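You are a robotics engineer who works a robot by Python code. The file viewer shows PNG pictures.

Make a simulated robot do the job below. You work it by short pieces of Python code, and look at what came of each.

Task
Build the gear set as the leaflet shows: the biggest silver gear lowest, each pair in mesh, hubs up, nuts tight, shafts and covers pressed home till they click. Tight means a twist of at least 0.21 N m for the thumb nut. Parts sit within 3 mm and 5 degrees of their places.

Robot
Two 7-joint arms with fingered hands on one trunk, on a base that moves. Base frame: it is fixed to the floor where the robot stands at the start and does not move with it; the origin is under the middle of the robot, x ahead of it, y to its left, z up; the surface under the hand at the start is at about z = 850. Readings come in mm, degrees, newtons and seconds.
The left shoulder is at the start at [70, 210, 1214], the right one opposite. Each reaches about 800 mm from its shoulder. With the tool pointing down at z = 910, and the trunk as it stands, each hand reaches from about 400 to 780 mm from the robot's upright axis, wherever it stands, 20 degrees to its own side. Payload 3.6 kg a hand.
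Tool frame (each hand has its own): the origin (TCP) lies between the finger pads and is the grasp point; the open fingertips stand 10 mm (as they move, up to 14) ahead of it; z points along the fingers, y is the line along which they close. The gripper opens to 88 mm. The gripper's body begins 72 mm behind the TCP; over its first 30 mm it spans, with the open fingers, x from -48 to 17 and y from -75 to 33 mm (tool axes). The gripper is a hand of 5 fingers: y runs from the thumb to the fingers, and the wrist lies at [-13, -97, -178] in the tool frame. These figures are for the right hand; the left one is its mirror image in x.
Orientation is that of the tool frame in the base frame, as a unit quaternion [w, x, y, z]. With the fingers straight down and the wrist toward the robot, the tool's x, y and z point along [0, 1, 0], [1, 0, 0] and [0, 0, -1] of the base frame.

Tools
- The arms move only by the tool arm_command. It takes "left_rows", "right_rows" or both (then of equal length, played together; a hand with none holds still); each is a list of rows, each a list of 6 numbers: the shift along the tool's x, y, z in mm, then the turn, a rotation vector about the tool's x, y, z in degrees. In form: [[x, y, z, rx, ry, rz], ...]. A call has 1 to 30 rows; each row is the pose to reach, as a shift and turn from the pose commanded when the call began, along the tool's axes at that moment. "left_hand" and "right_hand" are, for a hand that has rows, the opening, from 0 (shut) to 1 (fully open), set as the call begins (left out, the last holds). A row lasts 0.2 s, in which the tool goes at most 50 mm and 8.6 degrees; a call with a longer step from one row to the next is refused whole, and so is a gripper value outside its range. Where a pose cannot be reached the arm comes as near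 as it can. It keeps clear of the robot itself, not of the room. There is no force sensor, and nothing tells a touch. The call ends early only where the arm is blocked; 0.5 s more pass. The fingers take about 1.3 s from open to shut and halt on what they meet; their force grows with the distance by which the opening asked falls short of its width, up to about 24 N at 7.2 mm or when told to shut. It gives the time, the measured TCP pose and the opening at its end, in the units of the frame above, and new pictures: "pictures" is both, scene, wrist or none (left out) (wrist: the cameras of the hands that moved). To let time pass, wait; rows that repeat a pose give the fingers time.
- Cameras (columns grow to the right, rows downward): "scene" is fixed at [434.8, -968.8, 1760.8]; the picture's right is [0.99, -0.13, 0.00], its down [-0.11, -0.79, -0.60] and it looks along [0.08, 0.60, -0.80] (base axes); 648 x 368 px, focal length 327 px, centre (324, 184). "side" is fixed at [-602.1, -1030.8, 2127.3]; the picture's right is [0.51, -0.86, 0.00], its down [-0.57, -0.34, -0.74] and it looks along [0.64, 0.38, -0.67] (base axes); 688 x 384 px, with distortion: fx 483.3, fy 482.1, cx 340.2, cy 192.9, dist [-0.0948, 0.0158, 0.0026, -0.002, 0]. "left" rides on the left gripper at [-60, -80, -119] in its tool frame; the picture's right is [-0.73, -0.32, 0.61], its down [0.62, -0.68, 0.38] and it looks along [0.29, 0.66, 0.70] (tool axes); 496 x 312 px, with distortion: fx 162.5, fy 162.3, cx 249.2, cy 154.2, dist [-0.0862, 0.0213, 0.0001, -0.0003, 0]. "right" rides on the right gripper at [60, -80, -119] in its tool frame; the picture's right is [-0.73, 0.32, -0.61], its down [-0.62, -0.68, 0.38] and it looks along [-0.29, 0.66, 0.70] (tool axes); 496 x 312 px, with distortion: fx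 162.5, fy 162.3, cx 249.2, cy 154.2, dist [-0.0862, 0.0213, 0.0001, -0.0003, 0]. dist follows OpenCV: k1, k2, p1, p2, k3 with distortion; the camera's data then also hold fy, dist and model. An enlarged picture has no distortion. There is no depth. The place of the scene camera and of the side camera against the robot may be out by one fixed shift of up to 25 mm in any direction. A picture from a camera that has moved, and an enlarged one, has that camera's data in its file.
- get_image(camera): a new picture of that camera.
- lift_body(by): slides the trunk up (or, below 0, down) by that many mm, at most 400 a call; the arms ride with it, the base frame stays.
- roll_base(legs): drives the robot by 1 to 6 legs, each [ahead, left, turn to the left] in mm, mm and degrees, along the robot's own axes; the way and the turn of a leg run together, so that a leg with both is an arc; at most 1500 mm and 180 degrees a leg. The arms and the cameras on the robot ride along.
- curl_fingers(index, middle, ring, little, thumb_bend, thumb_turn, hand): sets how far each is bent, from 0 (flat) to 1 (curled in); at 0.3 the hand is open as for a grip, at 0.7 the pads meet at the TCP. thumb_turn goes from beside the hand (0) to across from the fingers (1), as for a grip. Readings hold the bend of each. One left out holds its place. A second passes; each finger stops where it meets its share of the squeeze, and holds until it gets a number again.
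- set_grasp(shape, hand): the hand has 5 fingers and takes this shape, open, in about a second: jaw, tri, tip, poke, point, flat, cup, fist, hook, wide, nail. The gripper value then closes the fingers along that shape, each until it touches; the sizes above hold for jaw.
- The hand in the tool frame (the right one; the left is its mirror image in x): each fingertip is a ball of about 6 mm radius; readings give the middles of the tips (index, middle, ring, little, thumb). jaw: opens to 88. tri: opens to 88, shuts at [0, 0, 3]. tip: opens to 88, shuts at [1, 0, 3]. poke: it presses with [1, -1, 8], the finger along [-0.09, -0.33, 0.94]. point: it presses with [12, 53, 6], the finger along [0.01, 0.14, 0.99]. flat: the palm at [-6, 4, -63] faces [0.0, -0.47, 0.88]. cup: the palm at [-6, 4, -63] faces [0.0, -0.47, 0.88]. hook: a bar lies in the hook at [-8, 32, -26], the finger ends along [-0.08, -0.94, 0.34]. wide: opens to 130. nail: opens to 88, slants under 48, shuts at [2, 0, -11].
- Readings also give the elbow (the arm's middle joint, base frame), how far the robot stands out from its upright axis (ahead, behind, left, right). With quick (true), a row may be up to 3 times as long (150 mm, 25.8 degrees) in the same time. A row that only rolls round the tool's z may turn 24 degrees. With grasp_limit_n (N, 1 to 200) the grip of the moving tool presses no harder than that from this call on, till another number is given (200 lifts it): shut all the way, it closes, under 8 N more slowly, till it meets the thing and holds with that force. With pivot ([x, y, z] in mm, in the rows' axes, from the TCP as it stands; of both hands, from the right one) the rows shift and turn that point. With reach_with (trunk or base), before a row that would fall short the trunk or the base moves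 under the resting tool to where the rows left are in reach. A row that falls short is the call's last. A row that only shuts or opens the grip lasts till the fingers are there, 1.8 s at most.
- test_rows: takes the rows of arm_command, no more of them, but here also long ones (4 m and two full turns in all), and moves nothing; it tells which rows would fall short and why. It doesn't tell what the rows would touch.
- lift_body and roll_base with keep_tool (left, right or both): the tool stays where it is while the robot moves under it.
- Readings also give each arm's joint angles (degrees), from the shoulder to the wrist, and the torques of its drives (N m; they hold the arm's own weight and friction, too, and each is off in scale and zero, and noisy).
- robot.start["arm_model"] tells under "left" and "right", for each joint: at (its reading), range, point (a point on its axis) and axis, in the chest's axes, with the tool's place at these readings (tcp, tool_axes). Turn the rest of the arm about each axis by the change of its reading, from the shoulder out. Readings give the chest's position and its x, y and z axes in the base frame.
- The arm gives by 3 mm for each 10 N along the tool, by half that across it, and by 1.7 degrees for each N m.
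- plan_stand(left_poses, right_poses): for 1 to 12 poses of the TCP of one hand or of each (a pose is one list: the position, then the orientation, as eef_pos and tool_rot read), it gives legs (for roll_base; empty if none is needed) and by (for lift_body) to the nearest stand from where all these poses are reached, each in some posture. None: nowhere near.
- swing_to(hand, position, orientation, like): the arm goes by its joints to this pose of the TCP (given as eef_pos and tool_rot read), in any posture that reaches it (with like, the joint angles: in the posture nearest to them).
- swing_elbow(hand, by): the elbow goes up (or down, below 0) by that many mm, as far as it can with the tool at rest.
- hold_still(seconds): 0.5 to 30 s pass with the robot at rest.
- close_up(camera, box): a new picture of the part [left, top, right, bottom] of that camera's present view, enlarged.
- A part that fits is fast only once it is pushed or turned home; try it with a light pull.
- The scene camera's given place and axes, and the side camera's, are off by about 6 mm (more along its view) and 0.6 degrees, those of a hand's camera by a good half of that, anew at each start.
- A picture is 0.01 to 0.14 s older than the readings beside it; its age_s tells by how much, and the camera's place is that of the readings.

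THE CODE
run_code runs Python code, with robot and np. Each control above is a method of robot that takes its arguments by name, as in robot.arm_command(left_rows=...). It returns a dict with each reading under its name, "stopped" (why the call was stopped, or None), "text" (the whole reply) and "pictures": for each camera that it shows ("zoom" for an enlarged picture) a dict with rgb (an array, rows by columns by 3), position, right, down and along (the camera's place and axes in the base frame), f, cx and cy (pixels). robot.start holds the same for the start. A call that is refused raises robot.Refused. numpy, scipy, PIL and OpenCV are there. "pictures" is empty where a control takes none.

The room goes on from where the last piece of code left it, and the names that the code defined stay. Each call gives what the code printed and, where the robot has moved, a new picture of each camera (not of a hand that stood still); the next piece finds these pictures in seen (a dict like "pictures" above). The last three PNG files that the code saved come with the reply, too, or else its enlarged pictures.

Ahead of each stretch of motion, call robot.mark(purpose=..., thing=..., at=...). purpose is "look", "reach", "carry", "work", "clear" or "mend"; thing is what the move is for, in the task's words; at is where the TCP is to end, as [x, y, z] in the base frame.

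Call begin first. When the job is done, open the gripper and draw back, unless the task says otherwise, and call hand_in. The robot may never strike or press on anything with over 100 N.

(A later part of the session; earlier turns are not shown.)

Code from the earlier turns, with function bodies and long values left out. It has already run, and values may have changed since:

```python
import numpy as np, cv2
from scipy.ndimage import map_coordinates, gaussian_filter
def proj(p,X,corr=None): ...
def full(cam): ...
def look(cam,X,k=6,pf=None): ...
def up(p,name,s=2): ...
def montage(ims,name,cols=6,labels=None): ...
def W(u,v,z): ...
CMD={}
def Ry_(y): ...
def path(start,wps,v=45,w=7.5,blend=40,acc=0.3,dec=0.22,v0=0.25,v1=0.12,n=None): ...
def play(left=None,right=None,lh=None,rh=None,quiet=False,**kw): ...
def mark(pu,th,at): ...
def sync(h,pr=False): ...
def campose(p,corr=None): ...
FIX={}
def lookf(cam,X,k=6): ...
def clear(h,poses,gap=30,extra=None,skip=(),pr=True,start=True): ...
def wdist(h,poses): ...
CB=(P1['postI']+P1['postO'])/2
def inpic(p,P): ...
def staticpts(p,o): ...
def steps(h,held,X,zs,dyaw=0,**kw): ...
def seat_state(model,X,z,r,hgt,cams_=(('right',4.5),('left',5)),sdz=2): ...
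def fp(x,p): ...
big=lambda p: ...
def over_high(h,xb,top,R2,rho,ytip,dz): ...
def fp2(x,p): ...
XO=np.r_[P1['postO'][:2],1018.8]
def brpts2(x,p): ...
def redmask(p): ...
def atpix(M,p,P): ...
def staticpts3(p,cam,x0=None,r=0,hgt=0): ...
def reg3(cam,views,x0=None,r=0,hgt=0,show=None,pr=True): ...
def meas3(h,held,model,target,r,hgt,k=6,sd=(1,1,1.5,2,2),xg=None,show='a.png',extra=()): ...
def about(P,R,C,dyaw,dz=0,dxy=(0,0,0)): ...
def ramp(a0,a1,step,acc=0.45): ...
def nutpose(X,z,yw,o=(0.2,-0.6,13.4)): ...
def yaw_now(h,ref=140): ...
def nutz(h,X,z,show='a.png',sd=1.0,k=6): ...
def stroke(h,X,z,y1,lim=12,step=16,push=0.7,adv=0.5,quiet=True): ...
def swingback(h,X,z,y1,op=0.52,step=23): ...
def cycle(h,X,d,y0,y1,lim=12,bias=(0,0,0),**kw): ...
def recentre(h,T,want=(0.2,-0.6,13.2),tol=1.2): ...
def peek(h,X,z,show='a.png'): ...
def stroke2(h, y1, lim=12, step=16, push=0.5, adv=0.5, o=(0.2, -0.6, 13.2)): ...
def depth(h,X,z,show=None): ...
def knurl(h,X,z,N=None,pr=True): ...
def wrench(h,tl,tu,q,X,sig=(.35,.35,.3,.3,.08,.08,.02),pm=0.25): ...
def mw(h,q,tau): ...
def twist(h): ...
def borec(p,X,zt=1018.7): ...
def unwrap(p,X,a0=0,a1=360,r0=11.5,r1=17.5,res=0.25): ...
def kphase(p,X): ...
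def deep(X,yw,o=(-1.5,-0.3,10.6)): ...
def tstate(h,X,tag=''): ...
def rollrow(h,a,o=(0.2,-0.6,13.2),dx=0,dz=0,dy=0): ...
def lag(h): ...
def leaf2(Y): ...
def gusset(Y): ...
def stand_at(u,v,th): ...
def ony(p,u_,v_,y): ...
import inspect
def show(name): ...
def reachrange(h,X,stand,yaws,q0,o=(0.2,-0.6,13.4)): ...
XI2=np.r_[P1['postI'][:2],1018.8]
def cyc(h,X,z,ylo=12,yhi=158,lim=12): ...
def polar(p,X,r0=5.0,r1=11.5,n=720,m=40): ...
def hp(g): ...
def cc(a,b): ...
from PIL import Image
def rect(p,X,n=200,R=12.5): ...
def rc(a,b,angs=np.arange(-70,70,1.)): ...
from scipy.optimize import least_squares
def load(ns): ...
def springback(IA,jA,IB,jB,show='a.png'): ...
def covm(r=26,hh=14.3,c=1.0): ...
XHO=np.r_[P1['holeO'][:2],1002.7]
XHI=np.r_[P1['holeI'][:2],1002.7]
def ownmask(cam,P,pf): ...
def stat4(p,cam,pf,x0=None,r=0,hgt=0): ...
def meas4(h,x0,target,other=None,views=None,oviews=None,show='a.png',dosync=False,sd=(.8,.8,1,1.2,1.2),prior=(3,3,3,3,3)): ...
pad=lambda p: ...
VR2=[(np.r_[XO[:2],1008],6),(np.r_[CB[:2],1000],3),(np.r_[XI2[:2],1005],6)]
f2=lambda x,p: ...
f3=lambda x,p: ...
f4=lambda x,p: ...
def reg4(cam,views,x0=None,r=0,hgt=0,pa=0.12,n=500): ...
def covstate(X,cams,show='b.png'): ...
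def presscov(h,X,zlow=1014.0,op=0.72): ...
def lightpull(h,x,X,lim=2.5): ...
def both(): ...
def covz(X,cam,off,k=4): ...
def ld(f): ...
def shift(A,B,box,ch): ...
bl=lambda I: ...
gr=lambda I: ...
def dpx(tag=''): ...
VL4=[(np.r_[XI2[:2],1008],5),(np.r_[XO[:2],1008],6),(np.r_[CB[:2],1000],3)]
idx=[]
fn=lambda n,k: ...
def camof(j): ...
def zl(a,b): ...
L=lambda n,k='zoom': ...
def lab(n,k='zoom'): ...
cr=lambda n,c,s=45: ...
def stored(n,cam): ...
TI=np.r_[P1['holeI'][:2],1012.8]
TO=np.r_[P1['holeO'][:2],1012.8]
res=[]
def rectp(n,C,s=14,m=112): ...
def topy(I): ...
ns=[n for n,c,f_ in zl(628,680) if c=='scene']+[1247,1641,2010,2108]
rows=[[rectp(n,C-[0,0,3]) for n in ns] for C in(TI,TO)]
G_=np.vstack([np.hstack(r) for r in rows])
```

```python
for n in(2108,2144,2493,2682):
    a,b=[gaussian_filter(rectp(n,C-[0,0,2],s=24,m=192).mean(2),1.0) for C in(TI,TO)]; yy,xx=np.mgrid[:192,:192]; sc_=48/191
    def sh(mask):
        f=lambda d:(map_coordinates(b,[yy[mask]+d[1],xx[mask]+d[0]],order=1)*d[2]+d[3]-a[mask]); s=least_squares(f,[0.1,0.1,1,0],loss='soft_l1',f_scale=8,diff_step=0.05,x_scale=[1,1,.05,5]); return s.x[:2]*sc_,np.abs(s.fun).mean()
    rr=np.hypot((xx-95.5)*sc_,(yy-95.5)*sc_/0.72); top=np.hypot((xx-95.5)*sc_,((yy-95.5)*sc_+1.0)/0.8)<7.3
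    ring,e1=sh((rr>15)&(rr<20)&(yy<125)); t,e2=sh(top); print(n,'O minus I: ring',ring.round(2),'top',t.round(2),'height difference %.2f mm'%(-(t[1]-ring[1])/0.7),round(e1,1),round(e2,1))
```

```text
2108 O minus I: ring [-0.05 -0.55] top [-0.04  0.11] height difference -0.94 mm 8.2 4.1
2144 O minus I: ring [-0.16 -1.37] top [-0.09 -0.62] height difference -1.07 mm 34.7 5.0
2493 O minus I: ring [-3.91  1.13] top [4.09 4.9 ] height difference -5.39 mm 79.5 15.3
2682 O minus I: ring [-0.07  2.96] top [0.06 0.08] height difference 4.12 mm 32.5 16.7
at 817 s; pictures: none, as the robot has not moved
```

```python
for hh in('left','right'): FIX.pop(hh,None); sync(hh)
Pr=W(650,-230,1085); Pl_=W(450,300,1085)
plr=path(CMD['right'],[(Pr,Ry_(108))],v=30); pll=path(CMD['left'],[(Pl_,Ry_(-48))],n=len(plr))
print(len(plr),wdist('right',plr),wdist('left',pll)); o1=clear('right',plr,88,skip=('table',)); o2=clear('left',pll,88,skip=('table',))
assert min(v[0] for o in(o1,o2) for v in o.values())>20
mark('clear','finished gear set',Pr); play(left=pll,right=plr,lh=1,rh=1,grasp_limit_n=200)
reg4('left',VL4); reg4('right',VR2); xi=covstate(XHI,('left','right'),None); xo=covstate(XHO,('left','right'),None)
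montage([look('right',np.r_[CB[:2],950],3)['rgb'],look('left',np.r_[CB[:2],950],3.2)['rgb'],look('scene',np.r_[CB[:2],950],4)['rgb'],look('side',np.r_[CB[:2],950],5)['rgb']],'a.png',2)
```

```text
8 (377, 403) (336, 363)
clear: [('bridge', (62.3, 0, [7, 51, 3])), ('covO', (66.1, 0, [7, 51, 3])), ('nutO', (70.4, 0, [7, 51, 3])), ('brgO', (73.5, 0, [7, 51, 3])), ('g4s', (79.7, 0, [7, 51, 3]))]
clear: [('nutI', (89.7, 0, [-7, 51, 3])), ('bridge', (90.8, 0, [-7, 51, 3])), ('postIstud', (99.1, 0, [-7, 51, 3])), ('postI', (109.7, 0, [-7, 51, 3])), ('covI', (141.5, 0, [-7, 51, 3]))]
left t 818.9 uvz [ 451.15  298.84 1084.1 ] yaw -48.03 tilt [0.14 0.22] | meas-cmd [ 1.15 -1.16 -0.9 ] [ 0.22 -0.14 -0.03] gap 82.6 q [ 118   84 -117  118  116  -60  -41] 
right t 818.9 uvz [ 651.16 -231.83 1084.9 ] yaw 107.89 tilt [-0.18  0.18] | meas-cmd [ 1.16 -1.83 -0.1 ] [ 0.18  0.18 -0.11] gap 80.6 q [ 92  76 -90 107 123 -73 -62] 
  reg4 left [-0.15 -0.57 -1.58 -0.12  0.09 -0.01] (687, 1057)
  reg4 right [ 1.04  1.53 -1.23  0.03 -0.05 -0.01] (794, 1143)
cover [0.25 0.36 0.32] tilt [0.01 0.05] (161, 216)
cover [-0.19  0.29  0.27] tilt [0.02 0.07] (171, 216)
at 836 s; pictures: scene, right, left, side, a.png
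```

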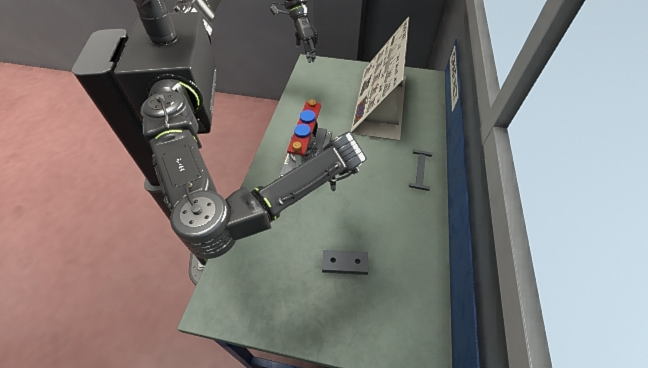

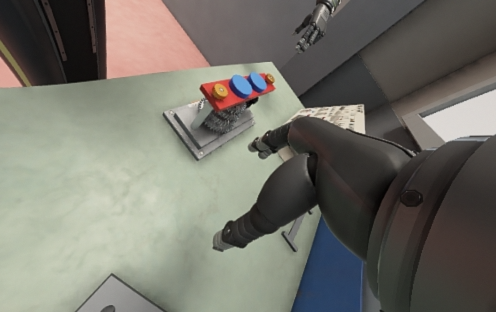

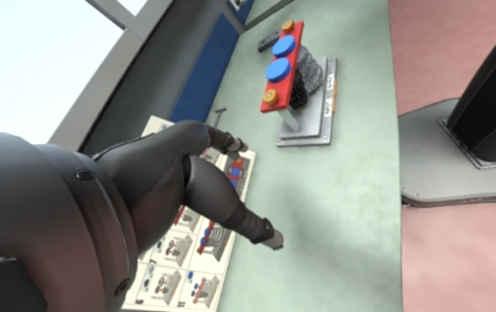

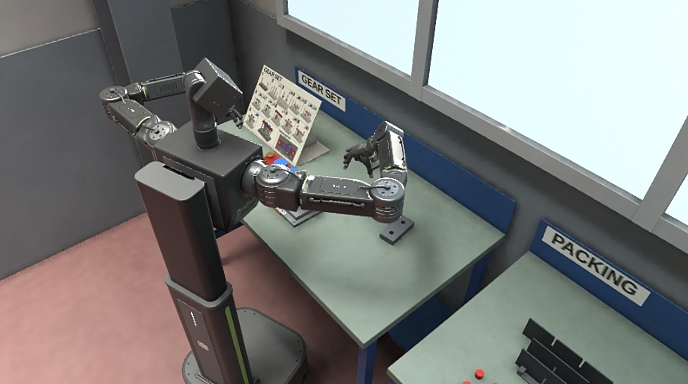

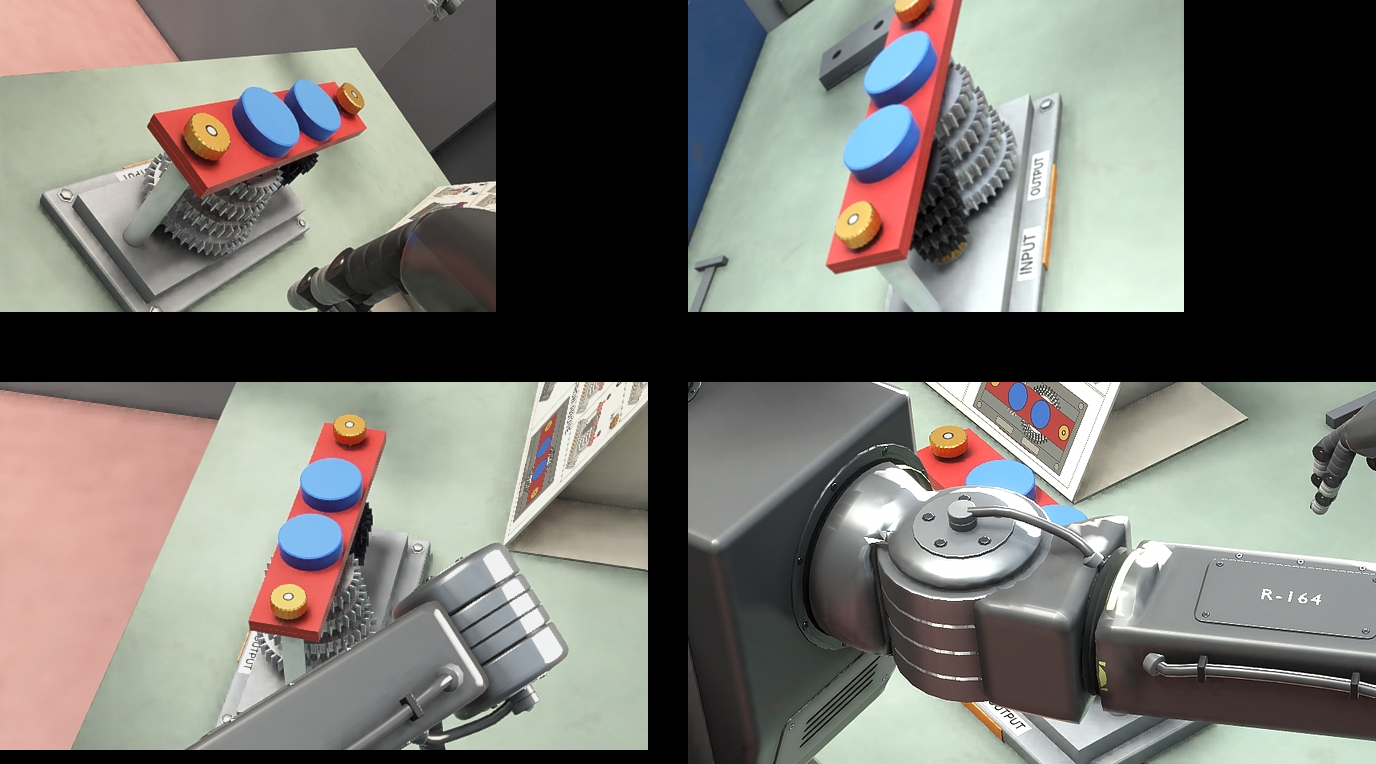

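```python
for cam in('scene','left','right'):
    a=seen[cam]['rgb'].astype(float); r=robot.get_image(camera=cam); b=r['pictures'][cam]['rgb'].astype(float)
    d=np.abs(gaussian_filter((a-b*a.mean()/b.mean()).mean(2),1.0)); print(cam,'max diff %.1f'%d.max(),np.unravel_index(d.argmax(),d.shape),r.get('time'))
for nm,C in(('nutO',XO),('nutI',XI2)):
    for cam in('right','left'): p=lookf(cam,np.r_[C[:2],1014],6); print(cam,nm,kphase(p,C)[:2],depth(cam,C,1002.8))
montage([look('right',W(518,0,930),5)['rgb'],look('left',W(505,20,930),6)['rgb']],'a.png',2)
```

```text
scene max diff 7.7 (np.int64(174), np.int64(343)) None
left max diff 7.6 (np.int64(78), np.int64(121)) None
right max diff 6.9 (np.int64(108), np.int64(445)) None
right nutO (np.float64(10.76), np.float64(9.7)) (-0.16, 598)
left nutO (np.float64(7.68), np.float64(7.6)) (0.0, 311)
right nutI (np.float64(12.25), np.float64(2.4)) (-0.06, 237)
left nutI (np.float64(14.98), np.float64(7.8)) (-0.22, 496)
at 853 s; pictures: a.png
```

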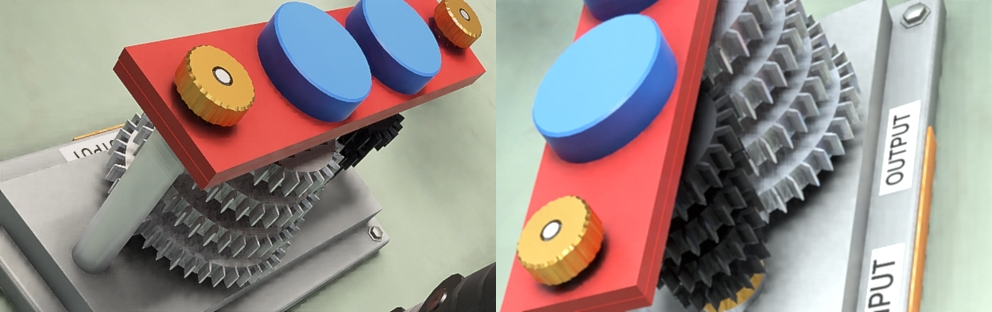

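```python
def snap():
    return [look('right',W(518,0,930),5)['rgb'].astype(float),look('left',W(505,20,930),6)['rgb'].astype(float),full('right')['rgb'].astype(float),full('left')['rgb'].astype(float)]
s1=snap(); import time; time.sleep(2.2); s2=snap()
ds=[np.abs(gaussian_filter((a-b*a.mean()/b.mean()).mean(2),1.0)) for a,b in zip(s1,s2)]; print([round(d.max(),1) for d in ds])
montage([np.repeat(np.clip(d*20,0,255)[...,None],3,2).astype(np.uint8) for d in ds],'a.png',2)
print(open('/workdir/runs/start0/now.json').read()[:300] if False else '')
```

```text
[np.float64(19.7), np.float64(19.5), np.float64(10.5), np.float64(7.9)]
at 861 s; pictures: a.png
```

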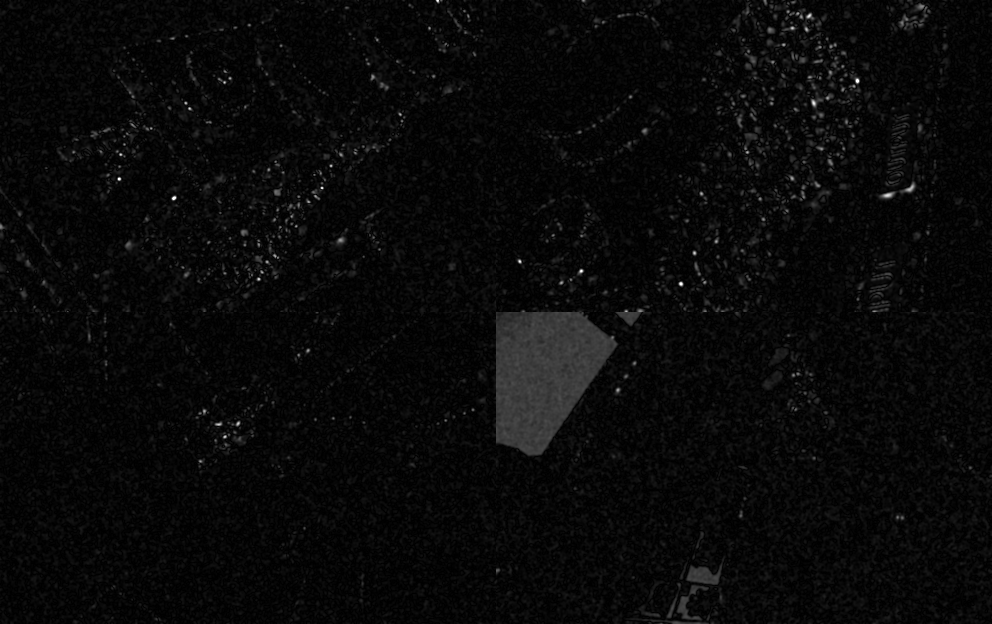

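Request:
hand_in()

```text
Handed in.
```

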